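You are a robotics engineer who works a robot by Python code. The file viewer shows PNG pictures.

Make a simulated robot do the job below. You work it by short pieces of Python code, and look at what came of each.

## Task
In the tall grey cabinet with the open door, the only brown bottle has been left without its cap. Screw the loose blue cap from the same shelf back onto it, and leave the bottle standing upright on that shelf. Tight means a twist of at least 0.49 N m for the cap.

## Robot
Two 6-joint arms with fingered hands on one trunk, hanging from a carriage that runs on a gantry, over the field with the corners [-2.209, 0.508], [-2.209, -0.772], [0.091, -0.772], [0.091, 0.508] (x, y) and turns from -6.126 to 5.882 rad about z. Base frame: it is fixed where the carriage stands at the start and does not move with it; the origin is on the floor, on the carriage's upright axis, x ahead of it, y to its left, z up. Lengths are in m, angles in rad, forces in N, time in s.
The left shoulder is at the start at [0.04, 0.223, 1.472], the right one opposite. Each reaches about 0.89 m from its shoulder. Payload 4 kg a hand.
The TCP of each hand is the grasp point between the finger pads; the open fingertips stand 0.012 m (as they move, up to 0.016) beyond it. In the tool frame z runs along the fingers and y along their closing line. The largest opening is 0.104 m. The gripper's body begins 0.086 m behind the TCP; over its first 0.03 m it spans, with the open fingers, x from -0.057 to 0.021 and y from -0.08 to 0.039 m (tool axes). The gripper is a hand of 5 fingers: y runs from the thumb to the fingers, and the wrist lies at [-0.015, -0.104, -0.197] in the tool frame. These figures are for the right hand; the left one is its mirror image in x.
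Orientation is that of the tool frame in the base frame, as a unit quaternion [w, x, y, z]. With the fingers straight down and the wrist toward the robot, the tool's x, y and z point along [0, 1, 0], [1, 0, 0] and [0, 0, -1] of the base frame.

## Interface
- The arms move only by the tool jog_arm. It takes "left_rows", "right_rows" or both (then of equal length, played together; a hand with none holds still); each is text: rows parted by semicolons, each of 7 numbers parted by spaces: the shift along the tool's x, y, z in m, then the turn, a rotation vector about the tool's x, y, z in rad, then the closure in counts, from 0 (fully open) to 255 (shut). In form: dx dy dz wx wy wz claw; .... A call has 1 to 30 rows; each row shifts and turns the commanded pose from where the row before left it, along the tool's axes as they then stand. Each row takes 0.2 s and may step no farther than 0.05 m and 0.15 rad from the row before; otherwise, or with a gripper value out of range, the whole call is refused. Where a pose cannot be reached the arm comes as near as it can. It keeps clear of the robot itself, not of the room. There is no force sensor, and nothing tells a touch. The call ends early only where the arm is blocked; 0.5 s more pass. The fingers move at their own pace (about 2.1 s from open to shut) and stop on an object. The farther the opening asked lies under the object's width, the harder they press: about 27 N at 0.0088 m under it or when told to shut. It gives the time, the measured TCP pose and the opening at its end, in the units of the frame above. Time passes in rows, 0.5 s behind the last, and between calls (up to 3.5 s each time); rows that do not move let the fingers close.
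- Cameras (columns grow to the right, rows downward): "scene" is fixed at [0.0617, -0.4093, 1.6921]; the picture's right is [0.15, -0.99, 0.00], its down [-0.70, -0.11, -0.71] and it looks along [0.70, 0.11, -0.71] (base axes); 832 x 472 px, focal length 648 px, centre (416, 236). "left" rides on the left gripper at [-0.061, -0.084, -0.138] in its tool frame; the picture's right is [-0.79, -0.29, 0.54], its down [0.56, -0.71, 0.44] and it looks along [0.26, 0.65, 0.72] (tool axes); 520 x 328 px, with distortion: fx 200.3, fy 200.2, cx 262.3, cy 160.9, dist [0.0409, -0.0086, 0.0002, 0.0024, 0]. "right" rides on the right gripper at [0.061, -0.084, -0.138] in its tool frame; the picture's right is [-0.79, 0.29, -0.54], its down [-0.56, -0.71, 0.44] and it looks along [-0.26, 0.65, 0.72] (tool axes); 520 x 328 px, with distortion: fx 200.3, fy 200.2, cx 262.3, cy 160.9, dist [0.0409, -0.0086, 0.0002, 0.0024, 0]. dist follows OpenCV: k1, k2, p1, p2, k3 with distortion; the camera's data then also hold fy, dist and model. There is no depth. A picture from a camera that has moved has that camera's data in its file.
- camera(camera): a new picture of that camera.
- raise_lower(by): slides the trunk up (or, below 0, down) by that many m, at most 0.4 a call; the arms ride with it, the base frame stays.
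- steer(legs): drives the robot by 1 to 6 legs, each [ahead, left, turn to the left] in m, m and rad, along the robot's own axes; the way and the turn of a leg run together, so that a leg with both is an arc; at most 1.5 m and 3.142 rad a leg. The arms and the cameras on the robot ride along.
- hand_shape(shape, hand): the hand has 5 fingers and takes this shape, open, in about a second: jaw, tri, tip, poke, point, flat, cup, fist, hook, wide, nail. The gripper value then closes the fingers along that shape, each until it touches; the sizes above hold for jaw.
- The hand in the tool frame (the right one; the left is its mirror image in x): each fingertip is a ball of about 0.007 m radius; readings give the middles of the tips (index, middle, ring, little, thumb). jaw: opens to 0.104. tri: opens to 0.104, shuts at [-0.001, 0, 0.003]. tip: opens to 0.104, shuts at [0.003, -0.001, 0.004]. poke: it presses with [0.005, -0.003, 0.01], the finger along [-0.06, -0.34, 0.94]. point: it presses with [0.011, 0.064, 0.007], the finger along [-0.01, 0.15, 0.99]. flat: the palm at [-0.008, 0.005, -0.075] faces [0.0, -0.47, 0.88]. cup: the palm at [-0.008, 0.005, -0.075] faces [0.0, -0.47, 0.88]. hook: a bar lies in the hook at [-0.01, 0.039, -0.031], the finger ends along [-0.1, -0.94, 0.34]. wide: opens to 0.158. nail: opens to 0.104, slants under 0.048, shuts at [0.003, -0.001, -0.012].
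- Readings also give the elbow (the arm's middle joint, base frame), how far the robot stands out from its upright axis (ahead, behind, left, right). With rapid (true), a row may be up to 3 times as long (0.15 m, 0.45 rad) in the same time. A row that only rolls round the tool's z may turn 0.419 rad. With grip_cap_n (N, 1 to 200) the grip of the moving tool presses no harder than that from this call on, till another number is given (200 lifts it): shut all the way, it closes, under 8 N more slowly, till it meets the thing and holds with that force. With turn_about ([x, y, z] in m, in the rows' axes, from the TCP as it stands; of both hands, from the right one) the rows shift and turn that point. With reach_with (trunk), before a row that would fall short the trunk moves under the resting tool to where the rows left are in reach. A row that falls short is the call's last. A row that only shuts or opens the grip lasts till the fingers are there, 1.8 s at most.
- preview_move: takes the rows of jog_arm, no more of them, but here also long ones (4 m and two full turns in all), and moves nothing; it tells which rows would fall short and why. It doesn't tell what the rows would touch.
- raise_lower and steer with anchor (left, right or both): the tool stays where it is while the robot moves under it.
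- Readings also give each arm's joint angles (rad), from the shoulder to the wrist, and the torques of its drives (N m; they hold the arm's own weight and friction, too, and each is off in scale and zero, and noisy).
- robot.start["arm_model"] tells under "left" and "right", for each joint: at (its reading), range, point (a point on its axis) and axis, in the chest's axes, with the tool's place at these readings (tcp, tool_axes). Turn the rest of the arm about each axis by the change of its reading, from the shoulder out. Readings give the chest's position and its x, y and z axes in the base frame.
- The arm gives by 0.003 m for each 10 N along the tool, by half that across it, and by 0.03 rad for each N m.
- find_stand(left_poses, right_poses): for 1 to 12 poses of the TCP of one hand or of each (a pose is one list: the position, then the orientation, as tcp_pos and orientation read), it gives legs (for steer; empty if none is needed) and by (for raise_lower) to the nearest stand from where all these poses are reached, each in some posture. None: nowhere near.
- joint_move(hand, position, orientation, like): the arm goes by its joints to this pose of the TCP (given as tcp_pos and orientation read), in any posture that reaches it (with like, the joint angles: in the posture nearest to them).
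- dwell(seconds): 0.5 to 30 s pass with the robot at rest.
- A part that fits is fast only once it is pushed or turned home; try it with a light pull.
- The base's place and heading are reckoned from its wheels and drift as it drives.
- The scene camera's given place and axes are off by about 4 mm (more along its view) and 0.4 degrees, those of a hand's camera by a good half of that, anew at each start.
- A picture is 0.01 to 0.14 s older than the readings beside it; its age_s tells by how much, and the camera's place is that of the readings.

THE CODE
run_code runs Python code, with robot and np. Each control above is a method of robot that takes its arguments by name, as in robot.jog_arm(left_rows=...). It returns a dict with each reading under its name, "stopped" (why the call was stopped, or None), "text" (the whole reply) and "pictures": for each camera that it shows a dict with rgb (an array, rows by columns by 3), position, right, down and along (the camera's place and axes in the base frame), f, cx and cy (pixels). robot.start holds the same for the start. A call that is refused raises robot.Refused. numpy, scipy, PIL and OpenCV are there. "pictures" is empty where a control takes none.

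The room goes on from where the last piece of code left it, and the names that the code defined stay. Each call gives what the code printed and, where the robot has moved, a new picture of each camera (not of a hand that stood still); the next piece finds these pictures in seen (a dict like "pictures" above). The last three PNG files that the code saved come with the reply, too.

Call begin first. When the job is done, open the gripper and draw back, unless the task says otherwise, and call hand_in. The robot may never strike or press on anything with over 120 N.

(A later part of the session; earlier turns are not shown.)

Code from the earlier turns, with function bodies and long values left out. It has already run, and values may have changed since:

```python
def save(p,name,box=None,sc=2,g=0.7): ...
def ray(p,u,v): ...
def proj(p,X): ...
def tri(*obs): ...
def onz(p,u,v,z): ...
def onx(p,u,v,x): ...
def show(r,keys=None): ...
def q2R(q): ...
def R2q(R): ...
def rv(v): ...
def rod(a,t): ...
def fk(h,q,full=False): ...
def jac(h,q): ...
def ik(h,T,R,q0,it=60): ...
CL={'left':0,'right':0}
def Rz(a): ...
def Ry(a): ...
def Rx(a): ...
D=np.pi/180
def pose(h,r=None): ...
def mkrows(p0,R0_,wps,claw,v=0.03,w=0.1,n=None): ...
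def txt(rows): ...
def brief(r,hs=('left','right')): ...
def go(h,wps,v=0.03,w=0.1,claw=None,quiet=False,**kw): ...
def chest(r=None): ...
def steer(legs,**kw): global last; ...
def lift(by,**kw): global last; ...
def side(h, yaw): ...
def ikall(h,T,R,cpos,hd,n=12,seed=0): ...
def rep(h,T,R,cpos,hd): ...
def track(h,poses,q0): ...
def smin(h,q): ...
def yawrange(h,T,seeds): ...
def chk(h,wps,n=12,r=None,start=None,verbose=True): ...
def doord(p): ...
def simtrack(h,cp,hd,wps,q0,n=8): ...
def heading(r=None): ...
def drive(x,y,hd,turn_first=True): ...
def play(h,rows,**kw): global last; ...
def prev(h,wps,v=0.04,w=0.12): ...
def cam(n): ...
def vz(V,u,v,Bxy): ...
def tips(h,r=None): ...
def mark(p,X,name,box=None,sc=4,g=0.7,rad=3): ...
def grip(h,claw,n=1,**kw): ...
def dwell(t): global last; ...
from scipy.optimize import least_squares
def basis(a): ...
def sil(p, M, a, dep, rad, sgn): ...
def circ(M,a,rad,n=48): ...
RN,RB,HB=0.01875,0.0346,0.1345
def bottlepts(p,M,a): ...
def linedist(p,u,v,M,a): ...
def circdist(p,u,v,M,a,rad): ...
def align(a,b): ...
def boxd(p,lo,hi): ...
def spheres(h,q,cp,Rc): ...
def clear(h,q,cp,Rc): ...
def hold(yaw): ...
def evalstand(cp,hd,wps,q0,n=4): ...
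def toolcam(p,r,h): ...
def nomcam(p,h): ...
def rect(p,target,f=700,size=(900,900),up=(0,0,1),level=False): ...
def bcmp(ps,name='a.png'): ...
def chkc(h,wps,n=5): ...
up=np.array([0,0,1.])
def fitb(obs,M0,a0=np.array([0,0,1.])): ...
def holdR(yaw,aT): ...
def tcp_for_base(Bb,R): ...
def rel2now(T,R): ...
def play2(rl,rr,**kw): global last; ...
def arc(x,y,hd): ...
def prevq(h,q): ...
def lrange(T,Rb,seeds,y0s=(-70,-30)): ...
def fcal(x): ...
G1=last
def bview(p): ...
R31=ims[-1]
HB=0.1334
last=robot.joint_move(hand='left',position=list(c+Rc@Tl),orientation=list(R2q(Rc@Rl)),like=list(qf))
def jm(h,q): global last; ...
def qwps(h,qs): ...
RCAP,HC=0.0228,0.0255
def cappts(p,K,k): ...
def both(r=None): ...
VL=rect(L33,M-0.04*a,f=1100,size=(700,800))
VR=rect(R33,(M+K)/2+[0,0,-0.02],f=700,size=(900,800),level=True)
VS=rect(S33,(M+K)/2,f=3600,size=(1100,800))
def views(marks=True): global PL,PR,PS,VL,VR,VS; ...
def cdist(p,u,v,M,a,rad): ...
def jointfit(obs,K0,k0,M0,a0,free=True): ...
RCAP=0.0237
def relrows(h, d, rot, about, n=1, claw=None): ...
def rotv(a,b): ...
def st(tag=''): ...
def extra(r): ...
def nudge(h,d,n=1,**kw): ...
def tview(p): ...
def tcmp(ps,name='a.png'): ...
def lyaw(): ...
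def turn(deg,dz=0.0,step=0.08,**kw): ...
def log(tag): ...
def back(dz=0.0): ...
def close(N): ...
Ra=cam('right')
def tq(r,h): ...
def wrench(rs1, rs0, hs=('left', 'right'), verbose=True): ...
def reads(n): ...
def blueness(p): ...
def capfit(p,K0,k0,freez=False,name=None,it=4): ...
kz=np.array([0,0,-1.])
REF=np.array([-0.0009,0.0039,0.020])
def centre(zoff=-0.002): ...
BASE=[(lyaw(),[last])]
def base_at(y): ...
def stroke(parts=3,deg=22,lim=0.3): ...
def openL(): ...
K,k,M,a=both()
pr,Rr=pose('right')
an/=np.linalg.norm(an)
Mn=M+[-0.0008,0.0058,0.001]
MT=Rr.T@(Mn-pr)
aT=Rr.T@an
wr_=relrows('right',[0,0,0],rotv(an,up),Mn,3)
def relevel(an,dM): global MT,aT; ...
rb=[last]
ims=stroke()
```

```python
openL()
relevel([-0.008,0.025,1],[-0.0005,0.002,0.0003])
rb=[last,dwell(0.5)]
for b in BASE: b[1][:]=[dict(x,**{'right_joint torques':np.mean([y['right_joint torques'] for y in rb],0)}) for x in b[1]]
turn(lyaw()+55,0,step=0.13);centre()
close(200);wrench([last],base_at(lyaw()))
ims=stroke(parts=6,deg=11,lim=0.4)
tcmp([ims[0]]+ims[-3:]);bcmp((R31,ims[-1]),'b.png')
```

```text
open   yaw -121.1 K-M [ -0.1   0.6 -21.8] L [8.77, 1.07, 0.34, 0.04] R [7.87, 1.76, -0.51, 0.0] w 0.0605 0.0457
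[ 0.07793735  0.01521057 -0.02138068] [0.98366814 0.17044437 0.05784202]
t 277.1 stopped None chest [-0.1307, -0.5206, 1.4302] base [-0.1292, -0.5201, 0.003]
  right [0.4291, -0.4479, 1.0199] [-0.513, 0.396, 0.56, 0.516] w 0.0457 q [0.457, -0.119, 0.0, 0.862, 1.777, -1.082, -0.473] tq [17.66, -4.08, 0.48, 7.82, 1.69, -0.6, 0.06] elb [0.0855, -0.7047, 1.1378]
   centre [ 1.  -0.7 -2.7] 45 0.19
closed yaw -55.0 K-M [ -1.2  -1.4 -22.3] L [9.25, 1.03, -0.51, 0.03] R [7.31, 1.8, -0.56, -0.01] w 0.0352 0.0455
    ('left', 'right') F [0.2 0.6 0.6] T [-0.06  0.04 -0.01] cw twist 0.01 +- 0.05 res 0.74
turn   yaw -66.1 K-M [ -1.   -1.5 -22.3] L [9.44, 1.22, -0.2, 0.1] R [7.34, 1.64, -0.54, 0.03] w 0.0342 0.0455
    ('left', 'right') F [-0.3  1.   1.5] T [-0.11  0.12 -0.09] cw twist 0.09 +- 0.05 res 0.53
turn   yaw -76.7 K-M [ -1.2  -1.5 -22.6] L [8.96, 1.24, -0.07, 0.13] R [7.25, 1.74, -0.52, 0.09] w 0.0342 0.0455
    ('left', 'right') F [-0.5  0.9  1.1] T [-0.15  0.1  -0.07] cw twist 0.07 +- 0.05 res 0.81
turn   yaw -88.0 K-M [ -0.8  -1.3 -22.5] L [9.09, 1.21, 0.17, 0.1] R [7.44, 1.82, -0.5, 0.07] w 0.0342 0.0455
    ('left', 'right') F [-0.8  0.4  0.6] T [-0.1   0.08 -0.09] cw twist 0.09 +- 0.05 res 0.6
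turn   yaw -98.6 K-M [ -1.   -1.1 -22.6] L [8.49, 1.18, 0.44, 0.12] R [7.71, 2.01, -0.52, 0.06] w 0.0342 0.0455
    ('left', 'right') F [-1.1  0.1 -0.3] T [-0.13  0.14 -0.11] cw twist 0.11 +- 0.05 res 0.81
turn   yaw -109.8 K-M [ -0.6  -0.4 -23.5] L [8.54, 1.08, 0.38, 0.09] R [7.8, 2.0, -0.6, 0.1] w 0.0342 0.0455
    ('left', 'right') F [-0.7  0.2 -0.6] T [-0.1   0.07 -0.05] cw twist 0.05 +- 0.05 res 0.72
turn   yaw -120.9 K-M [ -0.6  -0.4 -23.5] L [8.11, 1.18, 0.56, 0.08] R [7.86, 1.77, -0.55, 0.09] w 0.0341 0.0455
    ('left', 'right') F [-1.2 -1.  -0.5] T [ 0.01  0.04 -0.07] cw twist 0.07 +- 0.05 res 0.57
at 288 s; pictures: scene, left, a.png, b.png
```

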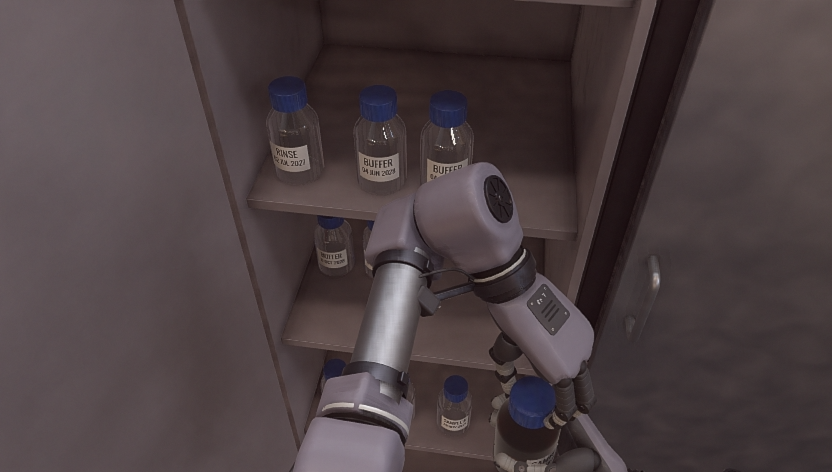

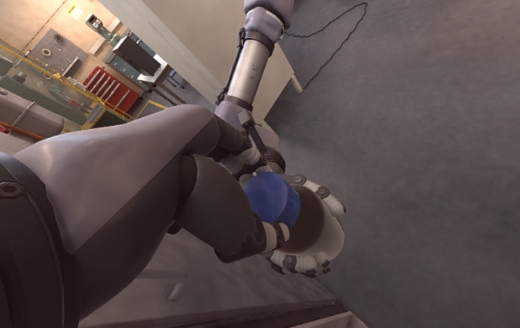

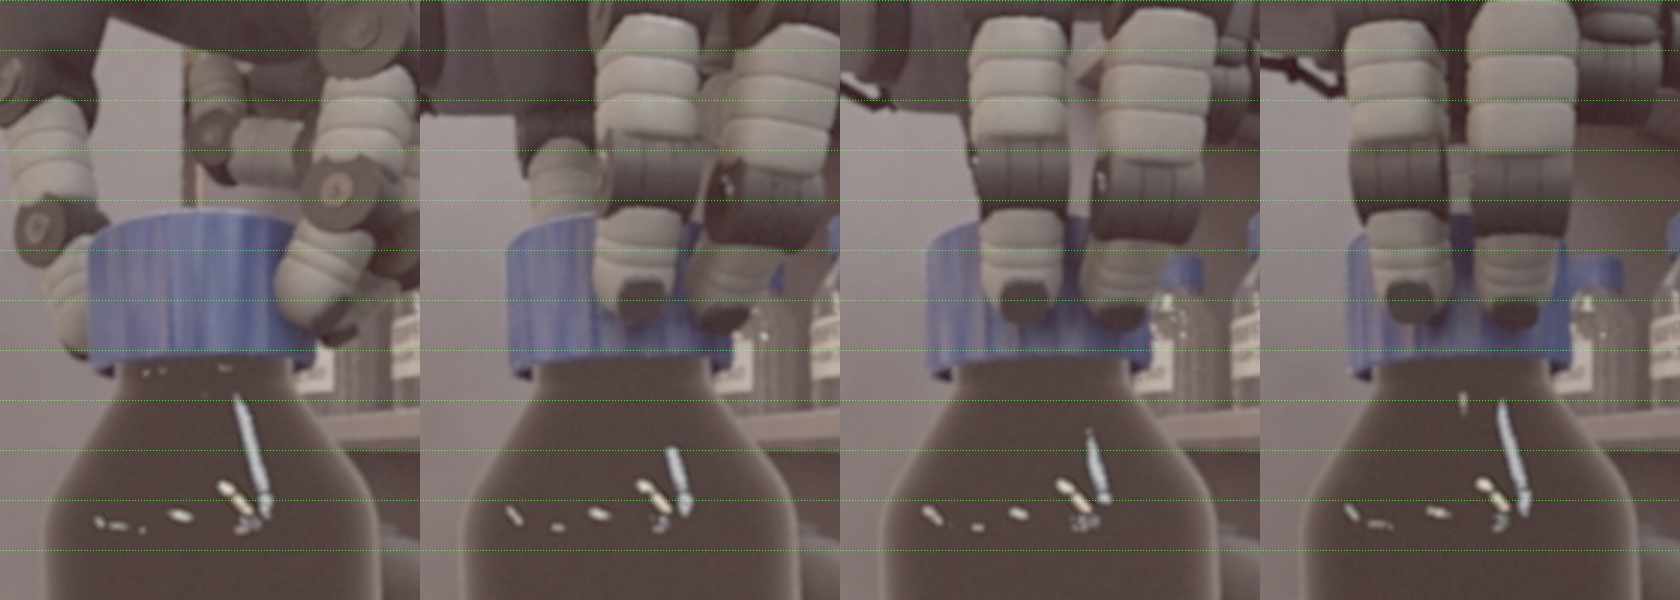

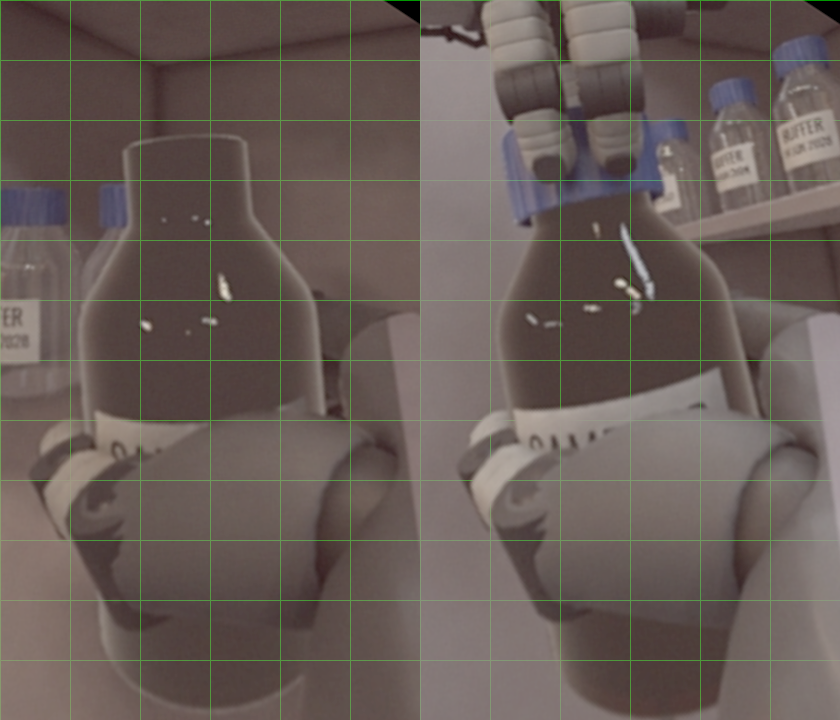

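```python
def cycle(lim=0.4):
    openL();turn(lyaw()+55,0,step=0.13);centre()
    close(200);wrench([last],base_at(lyaw()))
    ims=stroke(parts=6,deg=11,lim=lim)
    tcmp([ims[0]]+ims[-3:]);bcmp((R31,ims[-1]),'b.png');return ims
ims=cycle()
```

```text
open   yaw -121.0 K-M [ -1.3  -2.4 -24.2] L [8.75, 1.07, 0.39, 0.06] R [7.6, 1.76, -0.59, -0.01] w 0.0611 0.0456
   centre [ 0.3 -1.  -3.4] 45 0.19
closed yaw -55.0 K-M [ -1.5   0.2 -24.8] L [9.56, 1.03, -0.38, 0.03] R [7.29, 1.79, -0.54, 0.06] w 0.0389 0.045
    ('left', 'right') F [-0.2  1.9  1.2] T [-0.12  0.11 -0.09] cw twist 0.09 +- 0.05 res 0.92
turn   yaw -65.8 K-M [ -2.    0.2 -24.8] L [9.36, 1.18, -0.16, 0.14] R [7.27, 1.66, -0.36, 0.07] w 0.0337 0.0455
    ('left', 'right') F [-0.9  0.9  1.2] T [-0.06  0.09 -0.02] cw twist 0.02 +- 0.05 res 0.62
turn   yaw -76.6 K-M [ -1.6   0.4 -24.8] L [9.3, 1.36, 0.0, 0.13] R [7.17, 1.42, -0.27, 0.11] w 0.0339 0.0454
    ('left', 'right') F [-1.3  0.3  1.8] T [ 0.    0.03 -0.05] cw twist 0.05 +- 0.05 res 0.55
turn   yaw -87.9 K-M [ -1.7   0.6 -24.9] L [9.25, 1.26, 0.2, 0.15] R [7.28, 1.66, -0.39, 0.11] w 0.0339 0.0455
    ('left', 'right') F [-1.2  0.5  1. ] T [-0.05  0.06 -0.06] cw twist 0.06 +- 0.05 res 0.55
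turn   yaw -98.6 K-M [ -2.3   0.6 -24.9] L [8.83, 1.22, 0.41, 0.18] R [7.52, 1.76, -0.44, 0.1] w 0.0334 0.0454
    ('left', 'right') F [-1.1  0.4  0.6] T [-0.07  0.1  -0.06] cw twist 0.06 +- 0.05 res 0.53
turn   yaw -109.6 K-M [ -2.1   0.1 -24.6] L [8.81, 1.2, 0.44, 0.16] R [8.23, 1.9, -0.45, 0.12] w 0.0338 0.0455
    ('left', 'right') F [-1.   0.2 -0.1] T [-0.12  0.08  0.01] cw twist -0.01 +- 0.05 res 0.47
turn   yaw -120.6 K-M [ -2.    0.3 -24.6] L [8.61, 1.13, 0.69, 0.15] R [8.29, 1.93, -0.43, 0.09] w 0.0338 0.0454
    ('left', 'right') F [-1.5 -0.5 -0.5] T [-0.05  0.1  -0.01] cw twist 0.01 +- 0.05 res 0.62
at 299 s; pictures: scene, a.png, b.png
```

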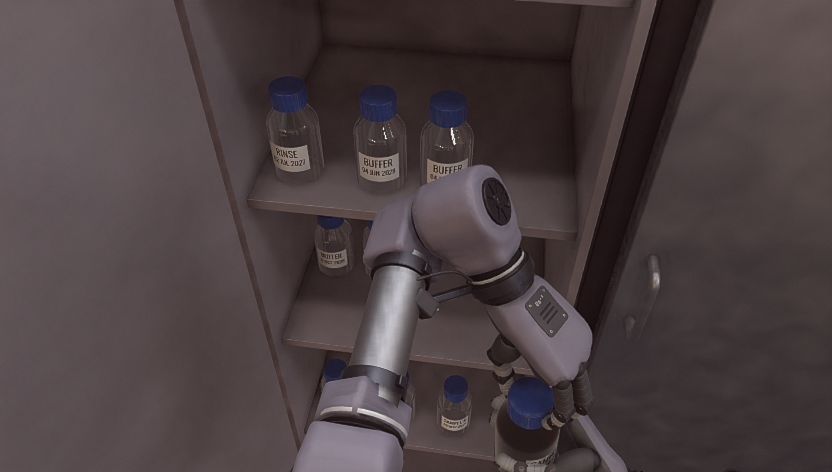

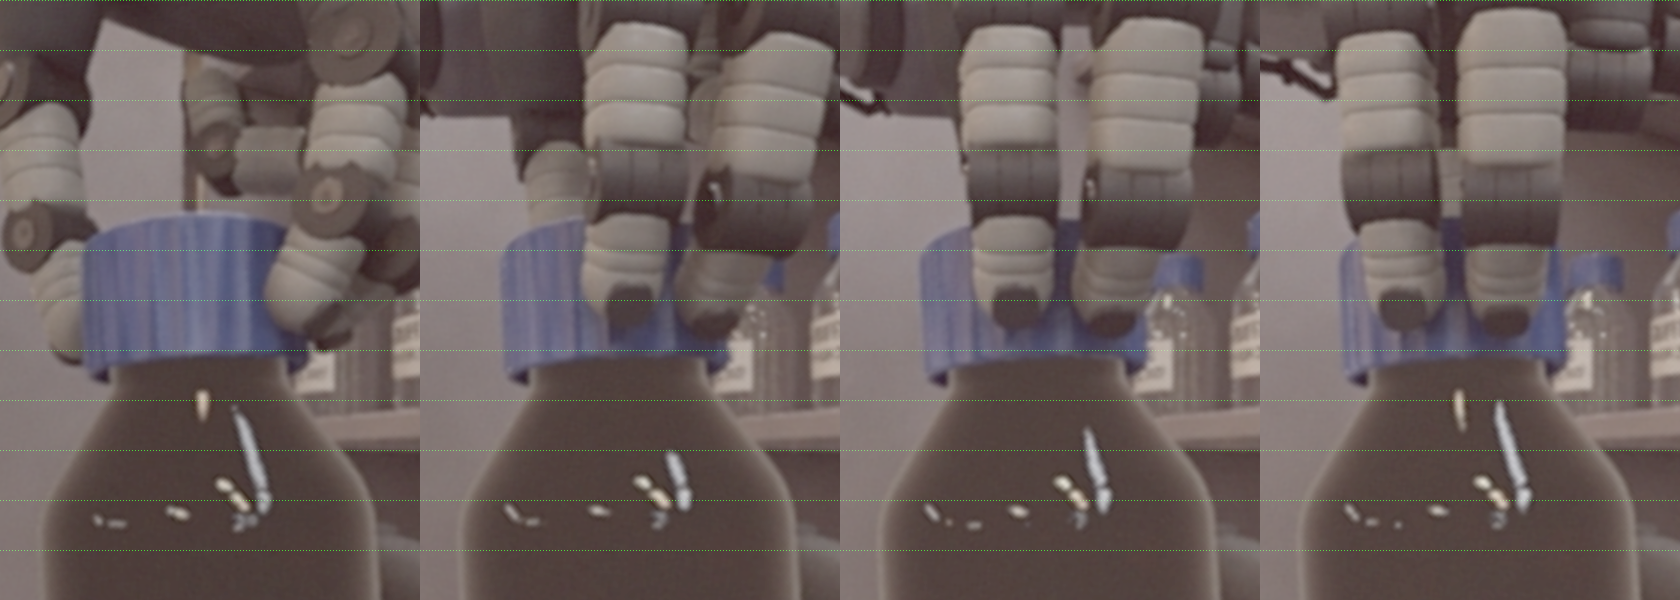

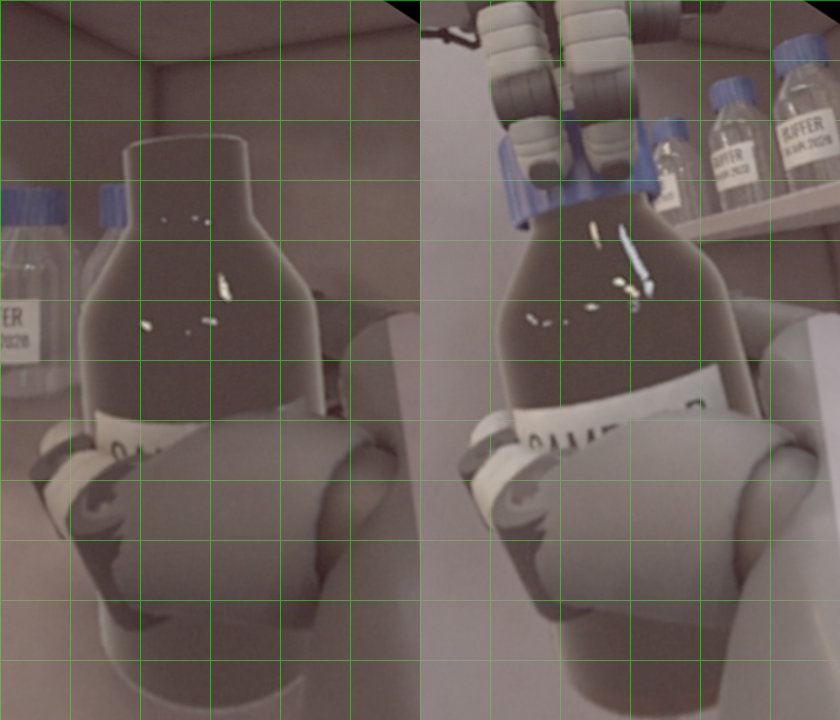

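```python
openL()
relevel([-0.010,0.028,1],[-0.0012,0.0015,0.0003])
rb=[last,dwell(0.5)]
for b in BASE: b[1][:]=[dict(x,**{'right_joint torques':np.mean([y['right_joint torques'] for y in rb],0)}) for x in b[1]]
turn(lyaw()+55,0,step=0.13);nudge('left',[0,0,0.0008]);centre();Rb7=cam('right')
close(200);wrench([last],base_at(lyaw()))
ims=stroke(parts=6,deg=11,lim=0.4)
tcmp([Ra,Rb7]+ims[-2:]);bcmp((R31,ims[-1]),'b.png')
```

```text
open   yaw -120.8 K-M [ -2.5   0.1 -24.8] L [8.76, 1.07, 0.36, 0.04] R [7.62, 1.79, -0.55, 0.02] w 0.0598 0.0453
[ 0.07829013  0.01432388 -0.01968677] [0.98225768 0.16433783 0.09034889]
t 302.4 stopped None chest [-0.1306, -0.5206, 1.4303] base [-0.1291, -0.5201, 0.003]
  right [0.4279, -0.4451, 1.0212] [-0.521, 0.392, 0.55, 0.522] w 0.0452 q [0.469, -0.122, 0.0, 0.824, 1.813, -1.089, -0.49] tq [17.78, -3.69, 0.36, 7.72, 1.74, -0.72, 0.05] elb [0.0903, -0.6981, 1.1392]
   centre [ 1.3 -2.6 -2.9] 45 0.2
closed yaw -55.2 K-M [ -0.4   1.6 -24. ] L [8.72, 0.73, -0.49, -0.11] R [7.21, 1.88, -0.83, 0.01] w 0.0363 0.0457
    ('left', 'right') F [ 0.5  0.2 -0.9] T [ 0.1  -0.08 -0.07] cw twist 0.07 +- 0.05 res 0.83
turn   yaw -66.1 K-M [ -0.7   1.8 -24.3] L [9.25, 0.93, -0.4, 0.0] R [7.55, 1.68, -0.86, 0.02] w 0.0361 0.0453
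    ('left', 'right') F [0.5 0.5 0.1] T [ 0.02  0.   -0.09] cw twist 0.09 +- 0.05 res 0.48
turn   yaw -76.9 K-M [  0.2   0.6 -24.7] L [9.37, 1.09, -0.02, -0.02] R [7.65, 1.72, -0.45, 0.05] w 0.0361 0.0462
    ('left', 'right') F [-0.8  0.4  0.6] T [ 0.07 -0.01 -0.11] cw twist 0.11 +- 0.05 res 0.68
turn   yaw -87.7 K-M [  0.7   0.8 -25.1] L [9.24, 1.23, 0.52, -0.18] R [7.8, 1.66, -0.45, 0.23] w 0.0362 0.0459
    ('left', 'right') F [-2.2 -0.5  0.1] T [ 0.13 -0.09 -0.36] cw twist 0.36 +- 0.05 res 0.73
turn   yaw -98.3 K-M [  0.7   0.8 -25. ] L [8.65, 1.4, 1.3, -0.33] R [7.68, 1.84, -0.38, 0.26] w 0.0359 0.0456
    ('left', 'right') F [-3.6 -0.1  0.4] T [ 0.03  0.06 -0.67] cw twist 0.67 +- 0.05 res 1.43
at 312 s; pictures: scene, right, left, a.png, b.png
```

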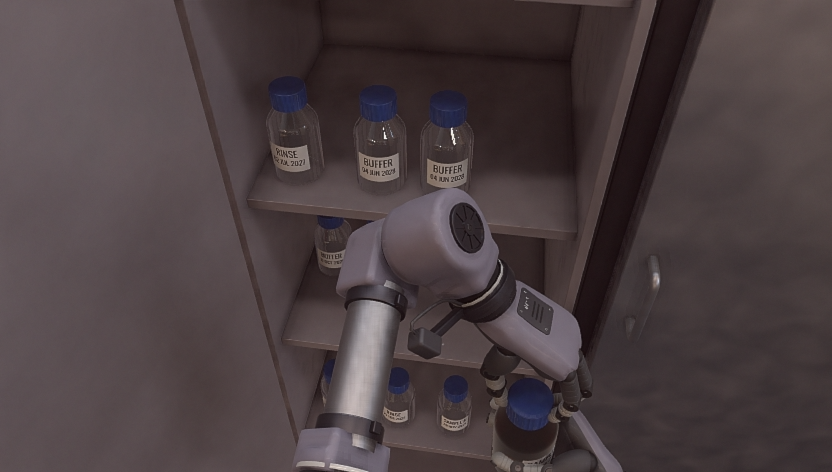

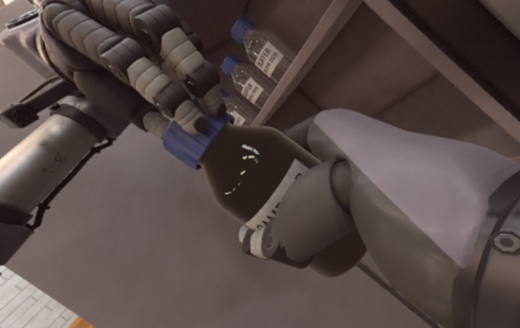

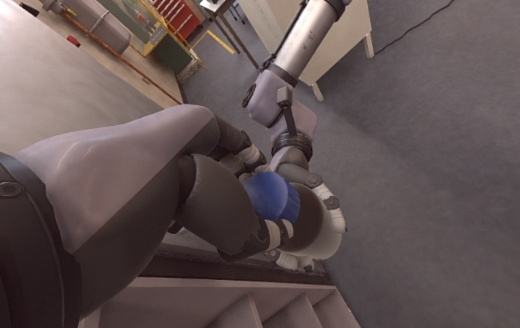

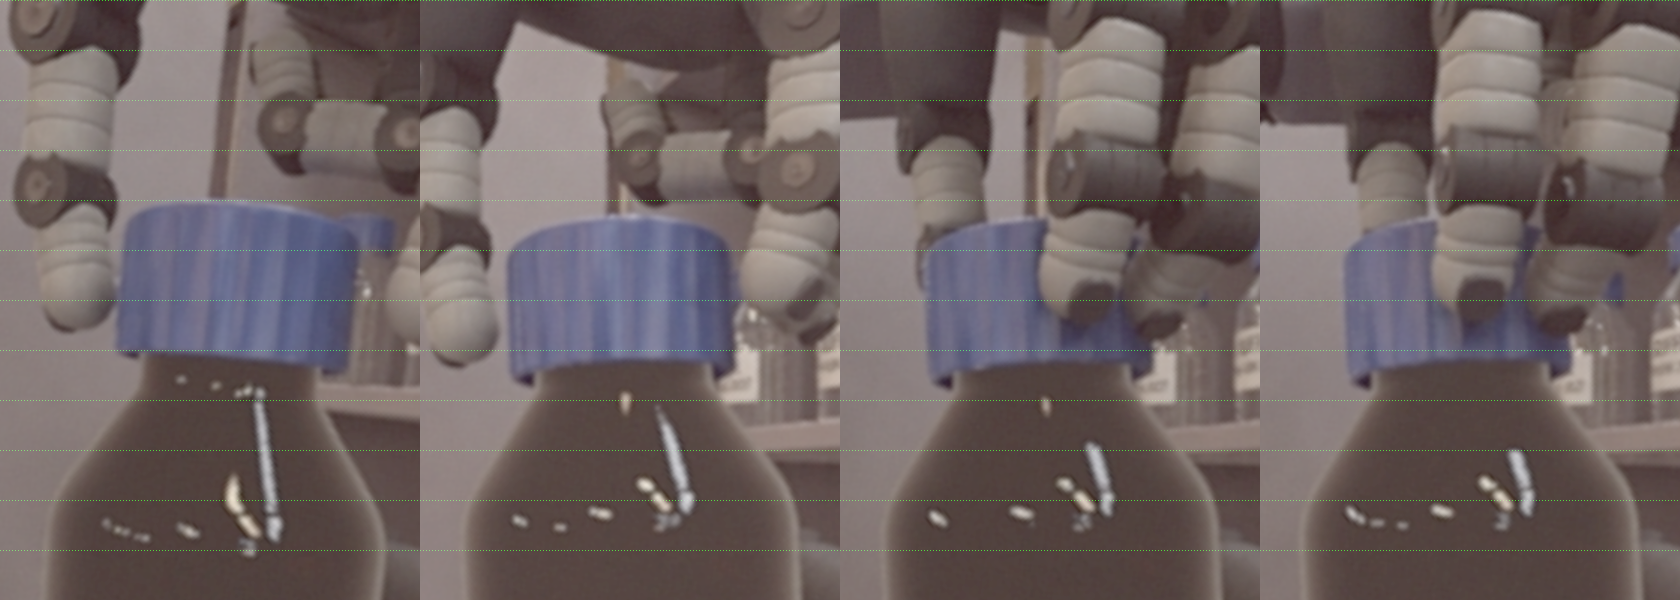

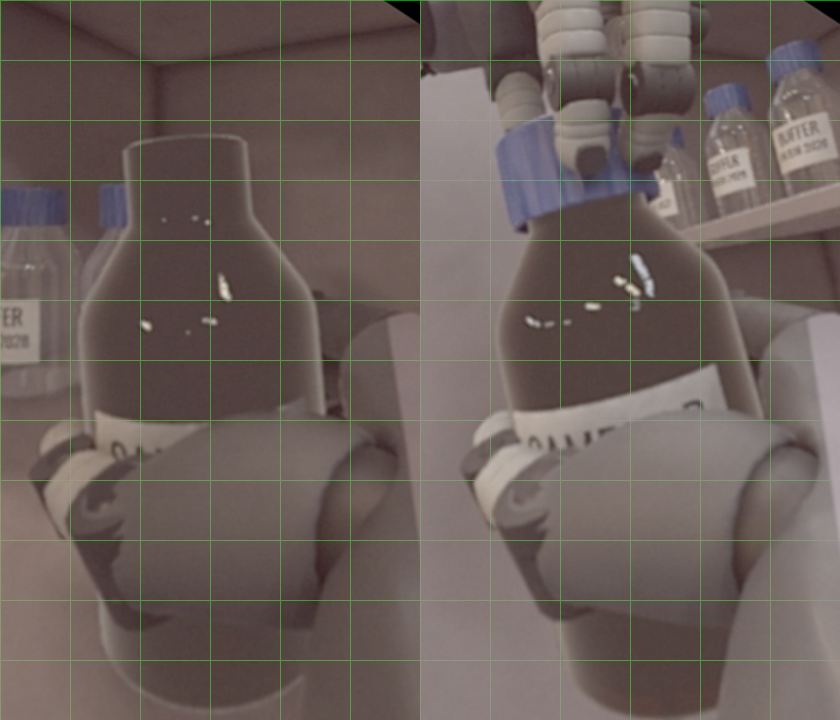

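```python
r1=[last]+reads(2);wrench(r1,base_at(lyaw()))
Lb=cam('left')
turn(5,0,step=0.05);log('turn')
r2=[last]+reads(3);wrench(r2,base_at(lyaw()))
Lc=cam('left');Rc_=cam('right')
for r_ in r1+r2: print(r_['left_joint torques'],r_['right_joint torques'])
mark(Lb,tips('left'),'a.png',box=(200,130,340,280),sc=6,rad=1);mark(Lc,tips('left'),'c.png',box=(200,130,340,280),sc=6,rad=1)
bcmp((ims[0],ims[-1],Rc_),'b.png')
```

```text
('left', 'right') F [-3.3  0.1  0.2] T [ 0.04  0.04 -0.7 ] cw twist 0.70 +- 0.05 res 1.09
turn   yaw -103.0 K-M [  0.8  -0.3 -25. ] L [8.21, 1.13, 1.14, -0.55] R [7.55, 1.87, -0.58, 0.35] w 0.0355 0.044
    ('left', 'right') F [-2.8  0.8 -0.3] T [ 0.07 -0.   -0.78] cw twist 0.78 +- 0.05 res 1.04
[22.08, -4.16, -0.72, 8.65, 1.4, 1.3, -0.33] [17.57, -4.17, 0.42, 7.68, 1.84, -0.38, 0.26]
[21.51, -3.91, -0.87, 8.81, 1.37, 1.21, -0.36] [17.88, -4.08, 0.16, 7.75, 1.79, -0.47, 0.3]
[21.38, -3.2, -0.89, 8.72, 1.32, 1.18, -0.42] [18.33, -3.64, 0.34, 7.63, 1.86, -0.63, 0.3]
[22.45, -3.73, -0.99, 8.21, 1.13, 1.14, -0.55] [18.37, -3.74, 0.44, 7.55, 1.87, -0.58, 0.35]
[21.76, -3.02, -0.81, 8.7, 1.19, 1.22, -0.46] [18.8, -3.15, 0.31, 7.38, 1.82, -0.72, 0.3]
[22.16, -2.93, -0.9, 8.17, 1.19, 1.21, -0.49] [18.82, -3.27, 0.39, 7.47, 1.91, -0.71, 0.29]
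[22.23, -3.06, -0.89, 8.11, 1.11, 1.26, -0.45] [18.72, -3.44, 0.29, 7.71, 1.88, -0.63, 0.33]
at 316 s; pictures: scene, left, a.png, c.png, b.png
```

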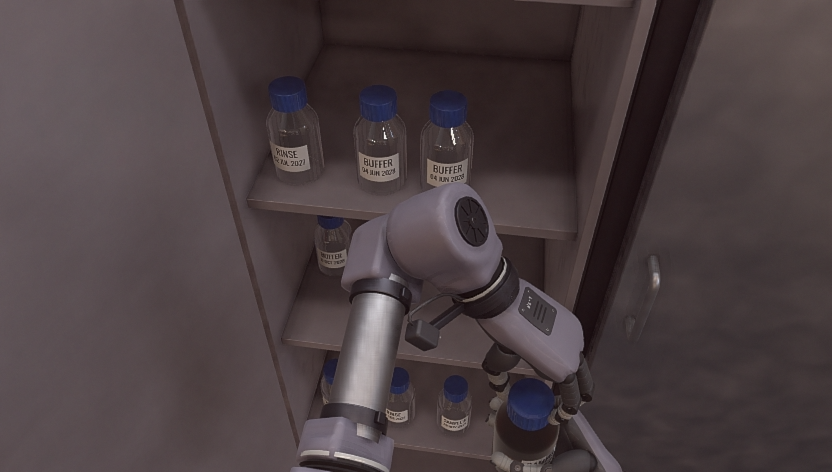

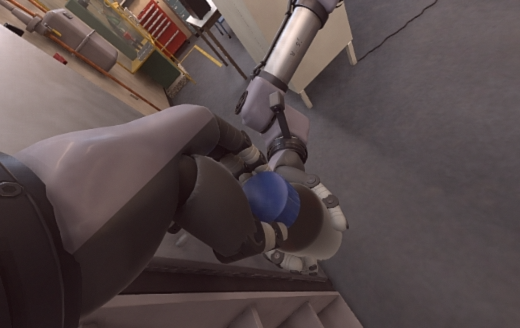

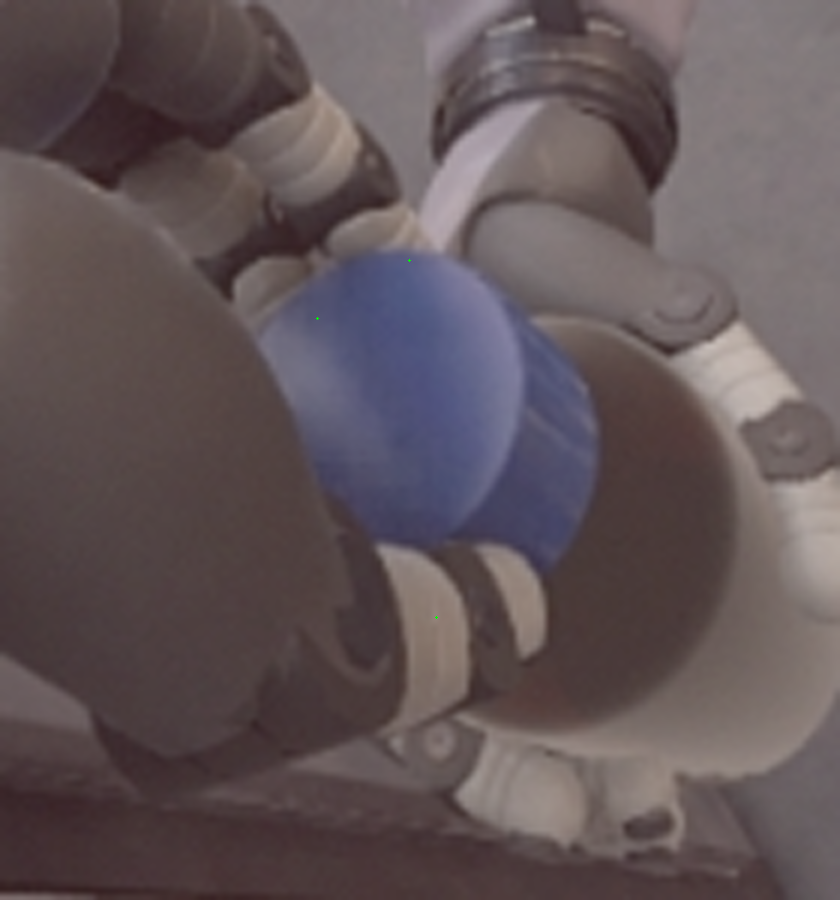

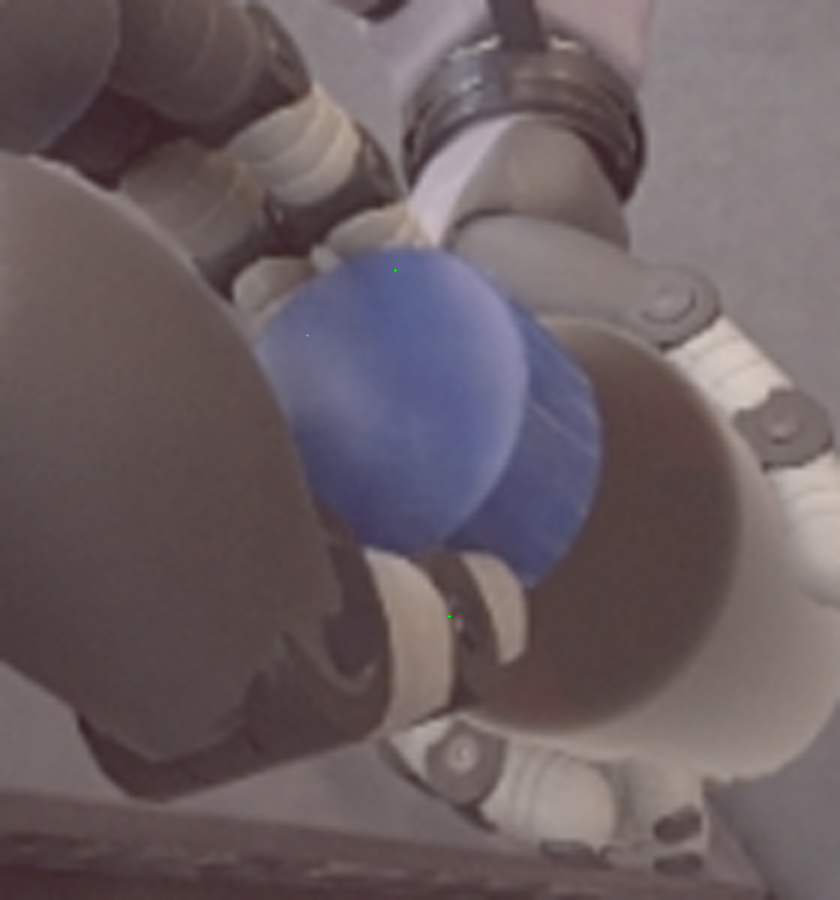

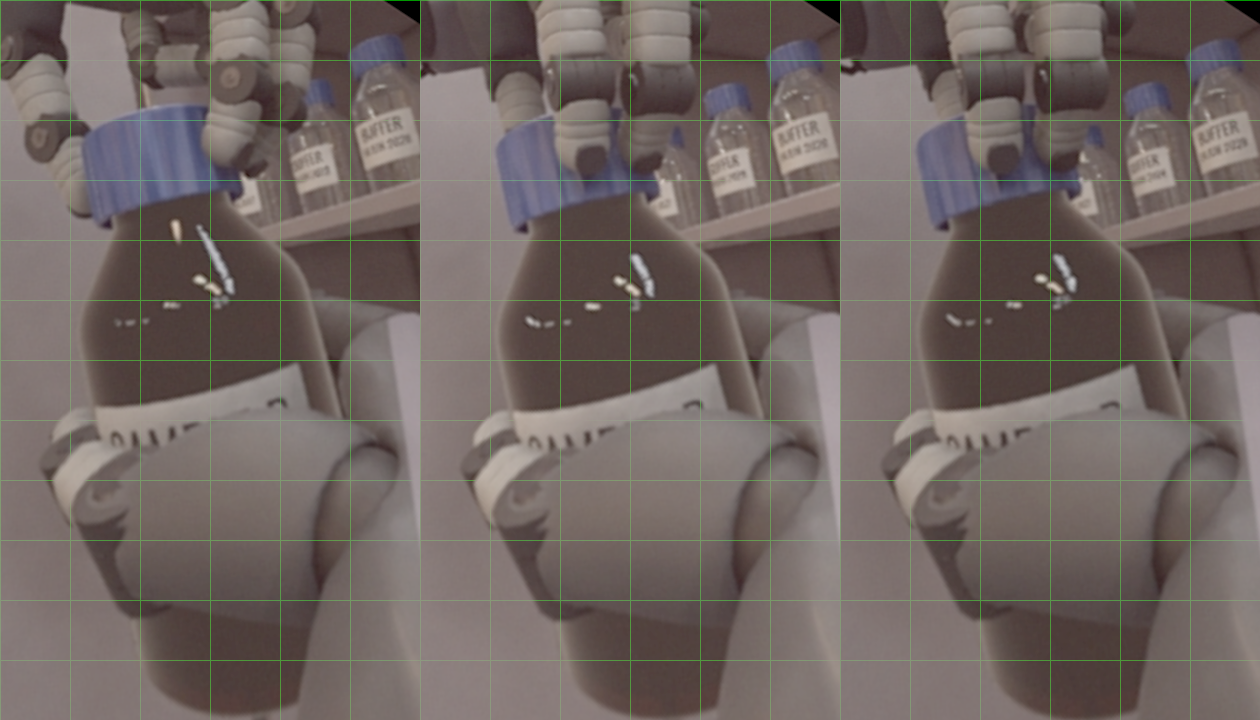

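```python
openL()
r0=[last]+reads(3)
wrench(r2,r0);wrench(r1,r0)
for r_ in r0: print(r_['left_joint torques'],r_['right_joint torques'])
nudge('left',[0,0,0.045],n=4)
views(False);Rd=PR;print(last['right_fingertips'])
```

```text
open   yaw -104.1 K-M [ -0.1   1.  -24.9] L [8.68, 1.1, 0.09, 0.05] R [7.66, 1.79, -0.65, 0.0] w 0.0618 0.0439
    ('left', 'right') F [-2.8  0.7 -0.4] T [ 0.08 -0.   -0.75] cw twist 0.75 +- 0.05 res 0.6
    ('left', 'right') F [-3.2 -0.2 -0.1] T [ 0.05  0.02 -0.64] cw twist 0.64 +- 0.05 res 0.77
[23.5, -3.16, -0.86, 8.68, 1.1, 0.09, 0.05] [17.31, -3.71, 0.25, 7.66, 1.79, -0.65, 0.0]
[23.02, -2.64, -0.99, 8.83, 1.1, 0.12, 0.04] [17.24, -4.1, 0.28, 7.38, 1.78, -0.63, 0.01]
[23.13, -2.5, -0.96, 8.86, 1.11, 0.16, 0.05] [17.6, -4.12, 0.34, 7.43, 1.78, -0.63, -0.01]
[23.07, -2.58, -0.84, 8.89, 1.09, 0.15, 0.06] [17.48, -3.85, 0.41, 7.45, 1.77, -0.65, 0.01]
[[0.0087, 0.0349, 0.0034], [-0.0094, 0.0212, 0.0029], [-0.0285, 0.0291, -0.0001], [-0.0505, 0.0333, -0.0129], [0.001, -0.0251, 0.0019]]
at 320 s; pictures: scene, left, a.png, b.png, c.png
```

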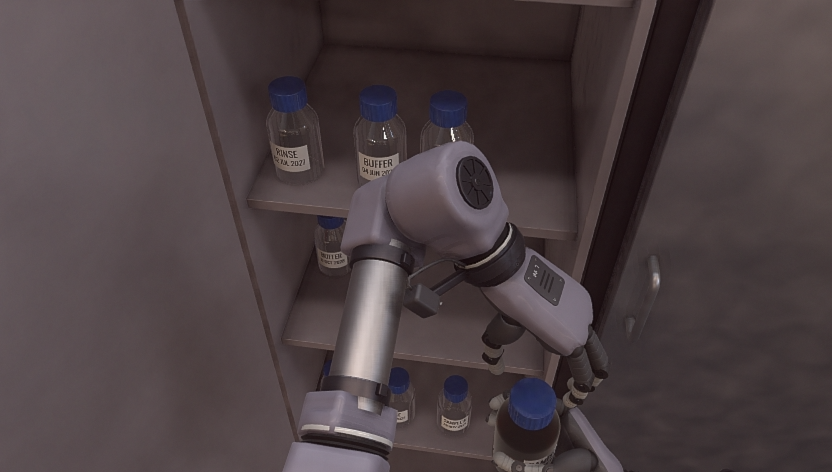

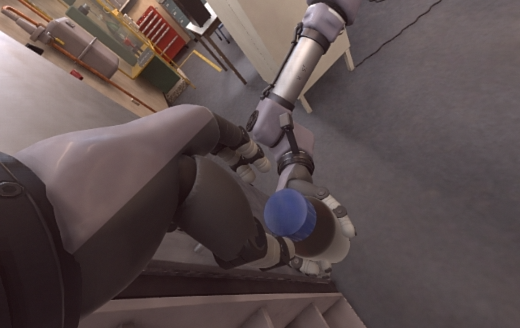

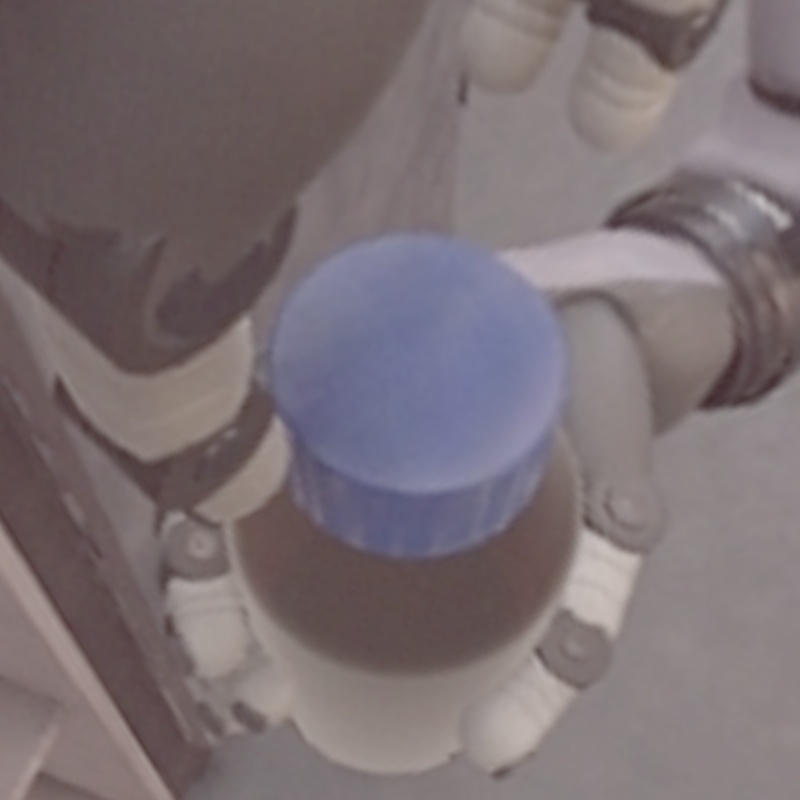

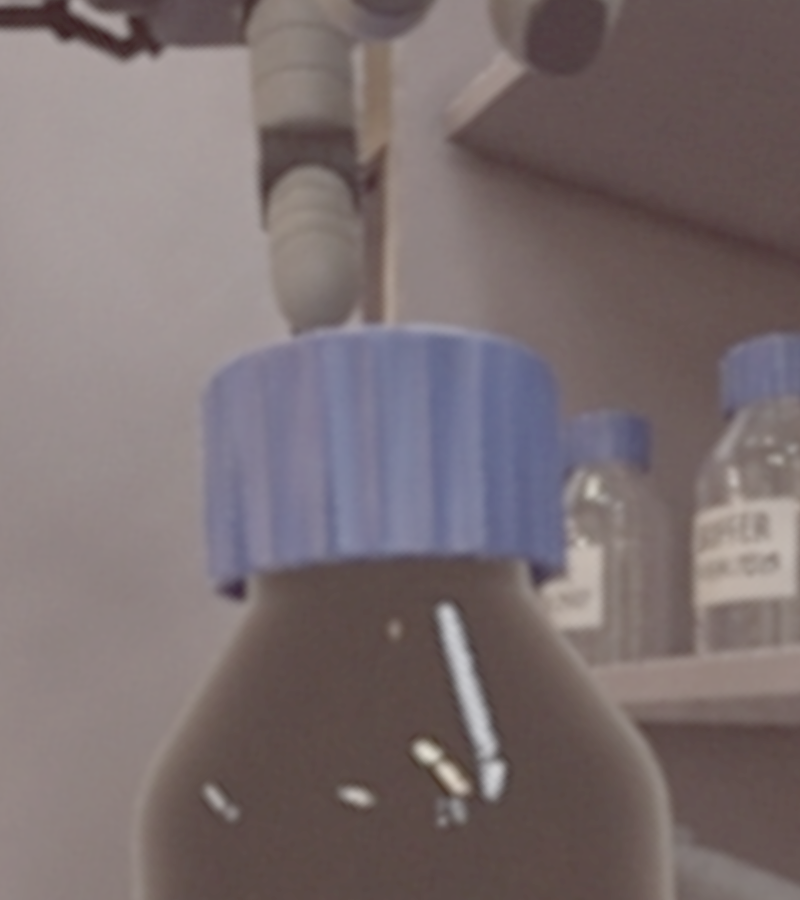

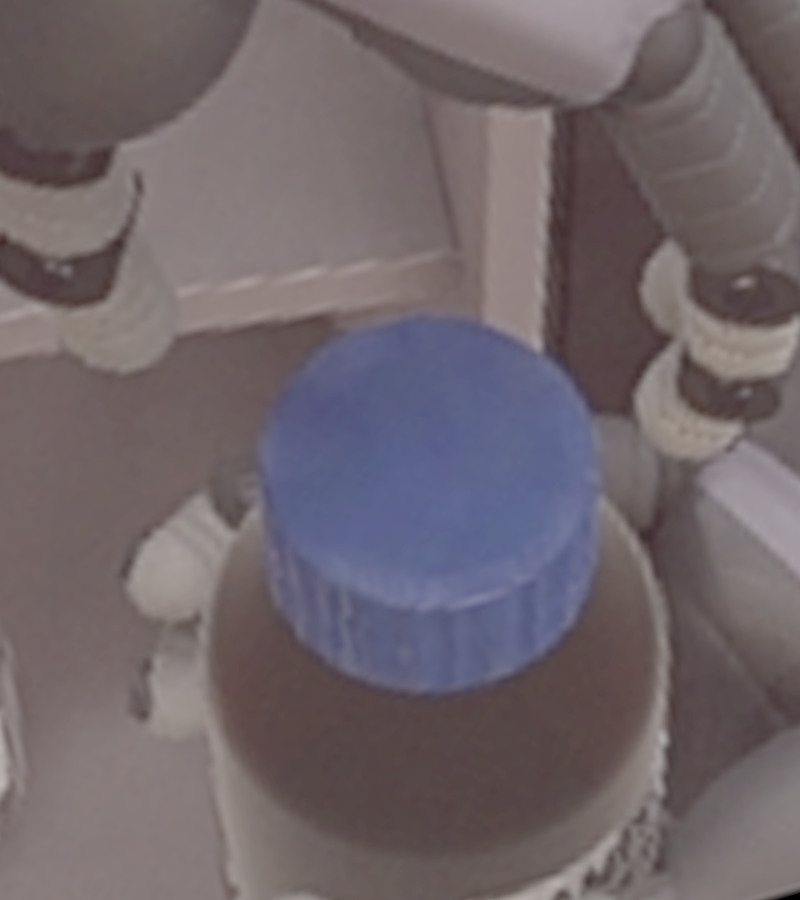

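```python
def rigidfit(obs,M0,a0,dep=0.0205):
    def un(x):
        a=a0+np.r_[x[3:5],0];return M0+x[:3],a/np.linalg.norm(a)
    def f(x):
        M,a=un(x);K=M-dep*a;r=[]
        for i,(V,d) in enumerate(obs):
            p=dict(V);off=x[5+3*i:8+3*i];p['position']=V['position']+off;r+=list(off/0.003*0.0003)
            for kind,pts in d.items():
                for u,v in pts:
                    if kind=='cside': r.append(linedist(p,u,v,K,a)-RCAP)
                    elif kind=='ctop': r.append(cdist(p,u,v,K+HC*a,a,RCAP-0.0004))
                    elif kind=='cbot': r.append(cdist(p,u,v,K,a,RCAP))
                    elif kind=='body': r.append(linedist(p,u,v,M,a)-RB)
                    elif kind=='base': r.append(cdist(p,u,v,M-HB*a,a,RB-0.001))
        return np.array(r)*1000
    s_=least_squares(f,np.zeros(5+3*len(obs)),x_scale=[.001]*3+[.01]*2+[.001]*(3*len(obs)),loss='soft_l1',f_scale=0.4)
    M,a=un(s_.x);print('M',M.round(4),'dM',s_.x[:3].round(4),'a',a.round(3),'rms',np.sqrt(np.mean(s_.fun**2)).round(2),s_.x[5:].round(4));return M,a
oR={'cside':[(201,400),(206,560),(560,400),(566,550)],'body':[(141,850),(143,890),(669,840),(672,890)],'ctop':[(250,348),(320,330),(400,323),(480,332),(540,358)],'cbot':[(250,572),(320,560),(400,555),(480,555),(540,560)]}
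oL={'ctop':[(420,232),(330,262),(272,365),(330,462),(420,492),(510,462),(568,365),(510,262)],'cbot':[(330,530),(410,558),(490,535)],'base':[(390,773),(310,735)]}
oS={'ctop':[(430,314),(320,350),(262,460),(330,575),(430,610),(540,565),(598,460),(540,355)],'cbot':[(320,660),(430,695),(540,655)],'body':[(203,660),(228,880),(672,680)]}
K,k,M,a=both()
Mf,af=rigidfit([(VR,oR),(VL,oL),(VS,oS)],M,a)
pr,Rr=pose('right');MT=Rr.T@(Mf-pr);aT=Rr.T@af;print('now',MT.round(4),aT.round(3))
pg,Rg_=pose('right',G1);MT0=Rg_.T@(np.array([0.7541,-0.3329,0.9066])-pg);aT0=Rg_.T@up;print('at grasp',MT0.round(4),aT0.round(3))
for nm,m_,a_ in(('now',MT,aT),('grasp',MT0,aT0)):
    b=m_@a_-HB;print(nm,'ring',(np.array([-0.015,-0.056,-0.133])@a_-0.034-b).round(4),'heel',(np.array([-0.05,-0.02,-0.10])@a_-b).round(4),'little',(np.array([-0.05,0.033,-0.013])@a_-0.008-b).round(4))
```

```text
M [ 0.4305 -0.4751  1.0982] dM [-0.0031 -0.0034 -0.0008] a [-0.039  0.026  0.999] rms 0.38 [ 0.     -0.0027  0.0025 -0.0022  0.0026 -0.001   0.0021  0.     -0.0012]
now [ 0.0783  0.0107 -0.0225] [0.984 0.13  0.122]
at grasp [ 0.0746  0.019  -0.034 ] [ 0.967  0.213 -0.143]
now ring -0.0145 heel -0.0063 little 0.0032
grasp ring 0.011 heel 0.0141 little 0.005
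at 320 s; pictures: none, as the robot has not moved
```

```python
play('right',relrows('right',[0,0,0],rotv(af,up),Mf,2))
turn(lyaw()+80,0,step=0.13)
K,k,M,a=both()
nudge('left',(M-K)*[1,1,0]);nudge('left',[0,0,(M[2]-0.0235)-K[2]+0.006],n=4);centre()
nudge('left',[0,0,-0.006],n=1);centre();log('at cap')
rfree=[last]+reads(1)
close(200);play('left',[np.r_[np.zeros(6),255]]);log('closed')
Le=cam('left');Re=cam('right');tcmp([Re]);mark(Le,tips('left'),'b.png',box=(200,130,340,280),sc=5,rad=1)
K,k,M,a=both()
MTn=MT0-0.005*aT0+[0,0,0.002]
Rn=holdR(heading()+100*D,aT0);wn=[(M-Rn@MTn,Rn)]
print(pose('right')[0],wn[0][0]);chk('right',wn);prev('right',wn)
```

```text
centre [-0.3 -3.6  1.5] 46 0.19
   centre [ 0.4 -0.3 -5. ] 45 0.18
at cap yaw -79.9 K-M [  0.8   2.6 -25.9] L [8.97, 1.09, -0.23, 0.04] R [7.69, 1.81, -0.65, 0.02] w 0.0611 0.0443
closed yaw -79.9 K-M [  0.8   1.  -24.6] L [9.01, 0.93, -0.11, 0.03] R [7.69, 1.9, -0.51, 0.02] w 0.0363 0.0442
closed yaw -79.9 K-M [  0.8   0.7 -24.6] L [9.15, 1.04, -0.11, 0.01] R [7.29, 1.9, -0.72, -0.02] w 0.036 0.0445
[ 0.4264 -0.4437  1.0214] [ 0.42615745 -0.4551023   1.02143843]
chk right 12 / 12 smin 0.042 qend [ 0.36 -0.14  0.    1.15  1.48 -1.04 -0.33]
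every row is in reach
right fingertips at the last pose, as now bent (base frame): [[0.457, -0.445, 1.037], [0.449, -0.45, 1.016], [0.457, -0.454, 1.0], [0.469, -0.468, 0.981], [0.401, -0.458, 1.016]]
at 329 s; pictures: scene, left, a.png, b.png
```

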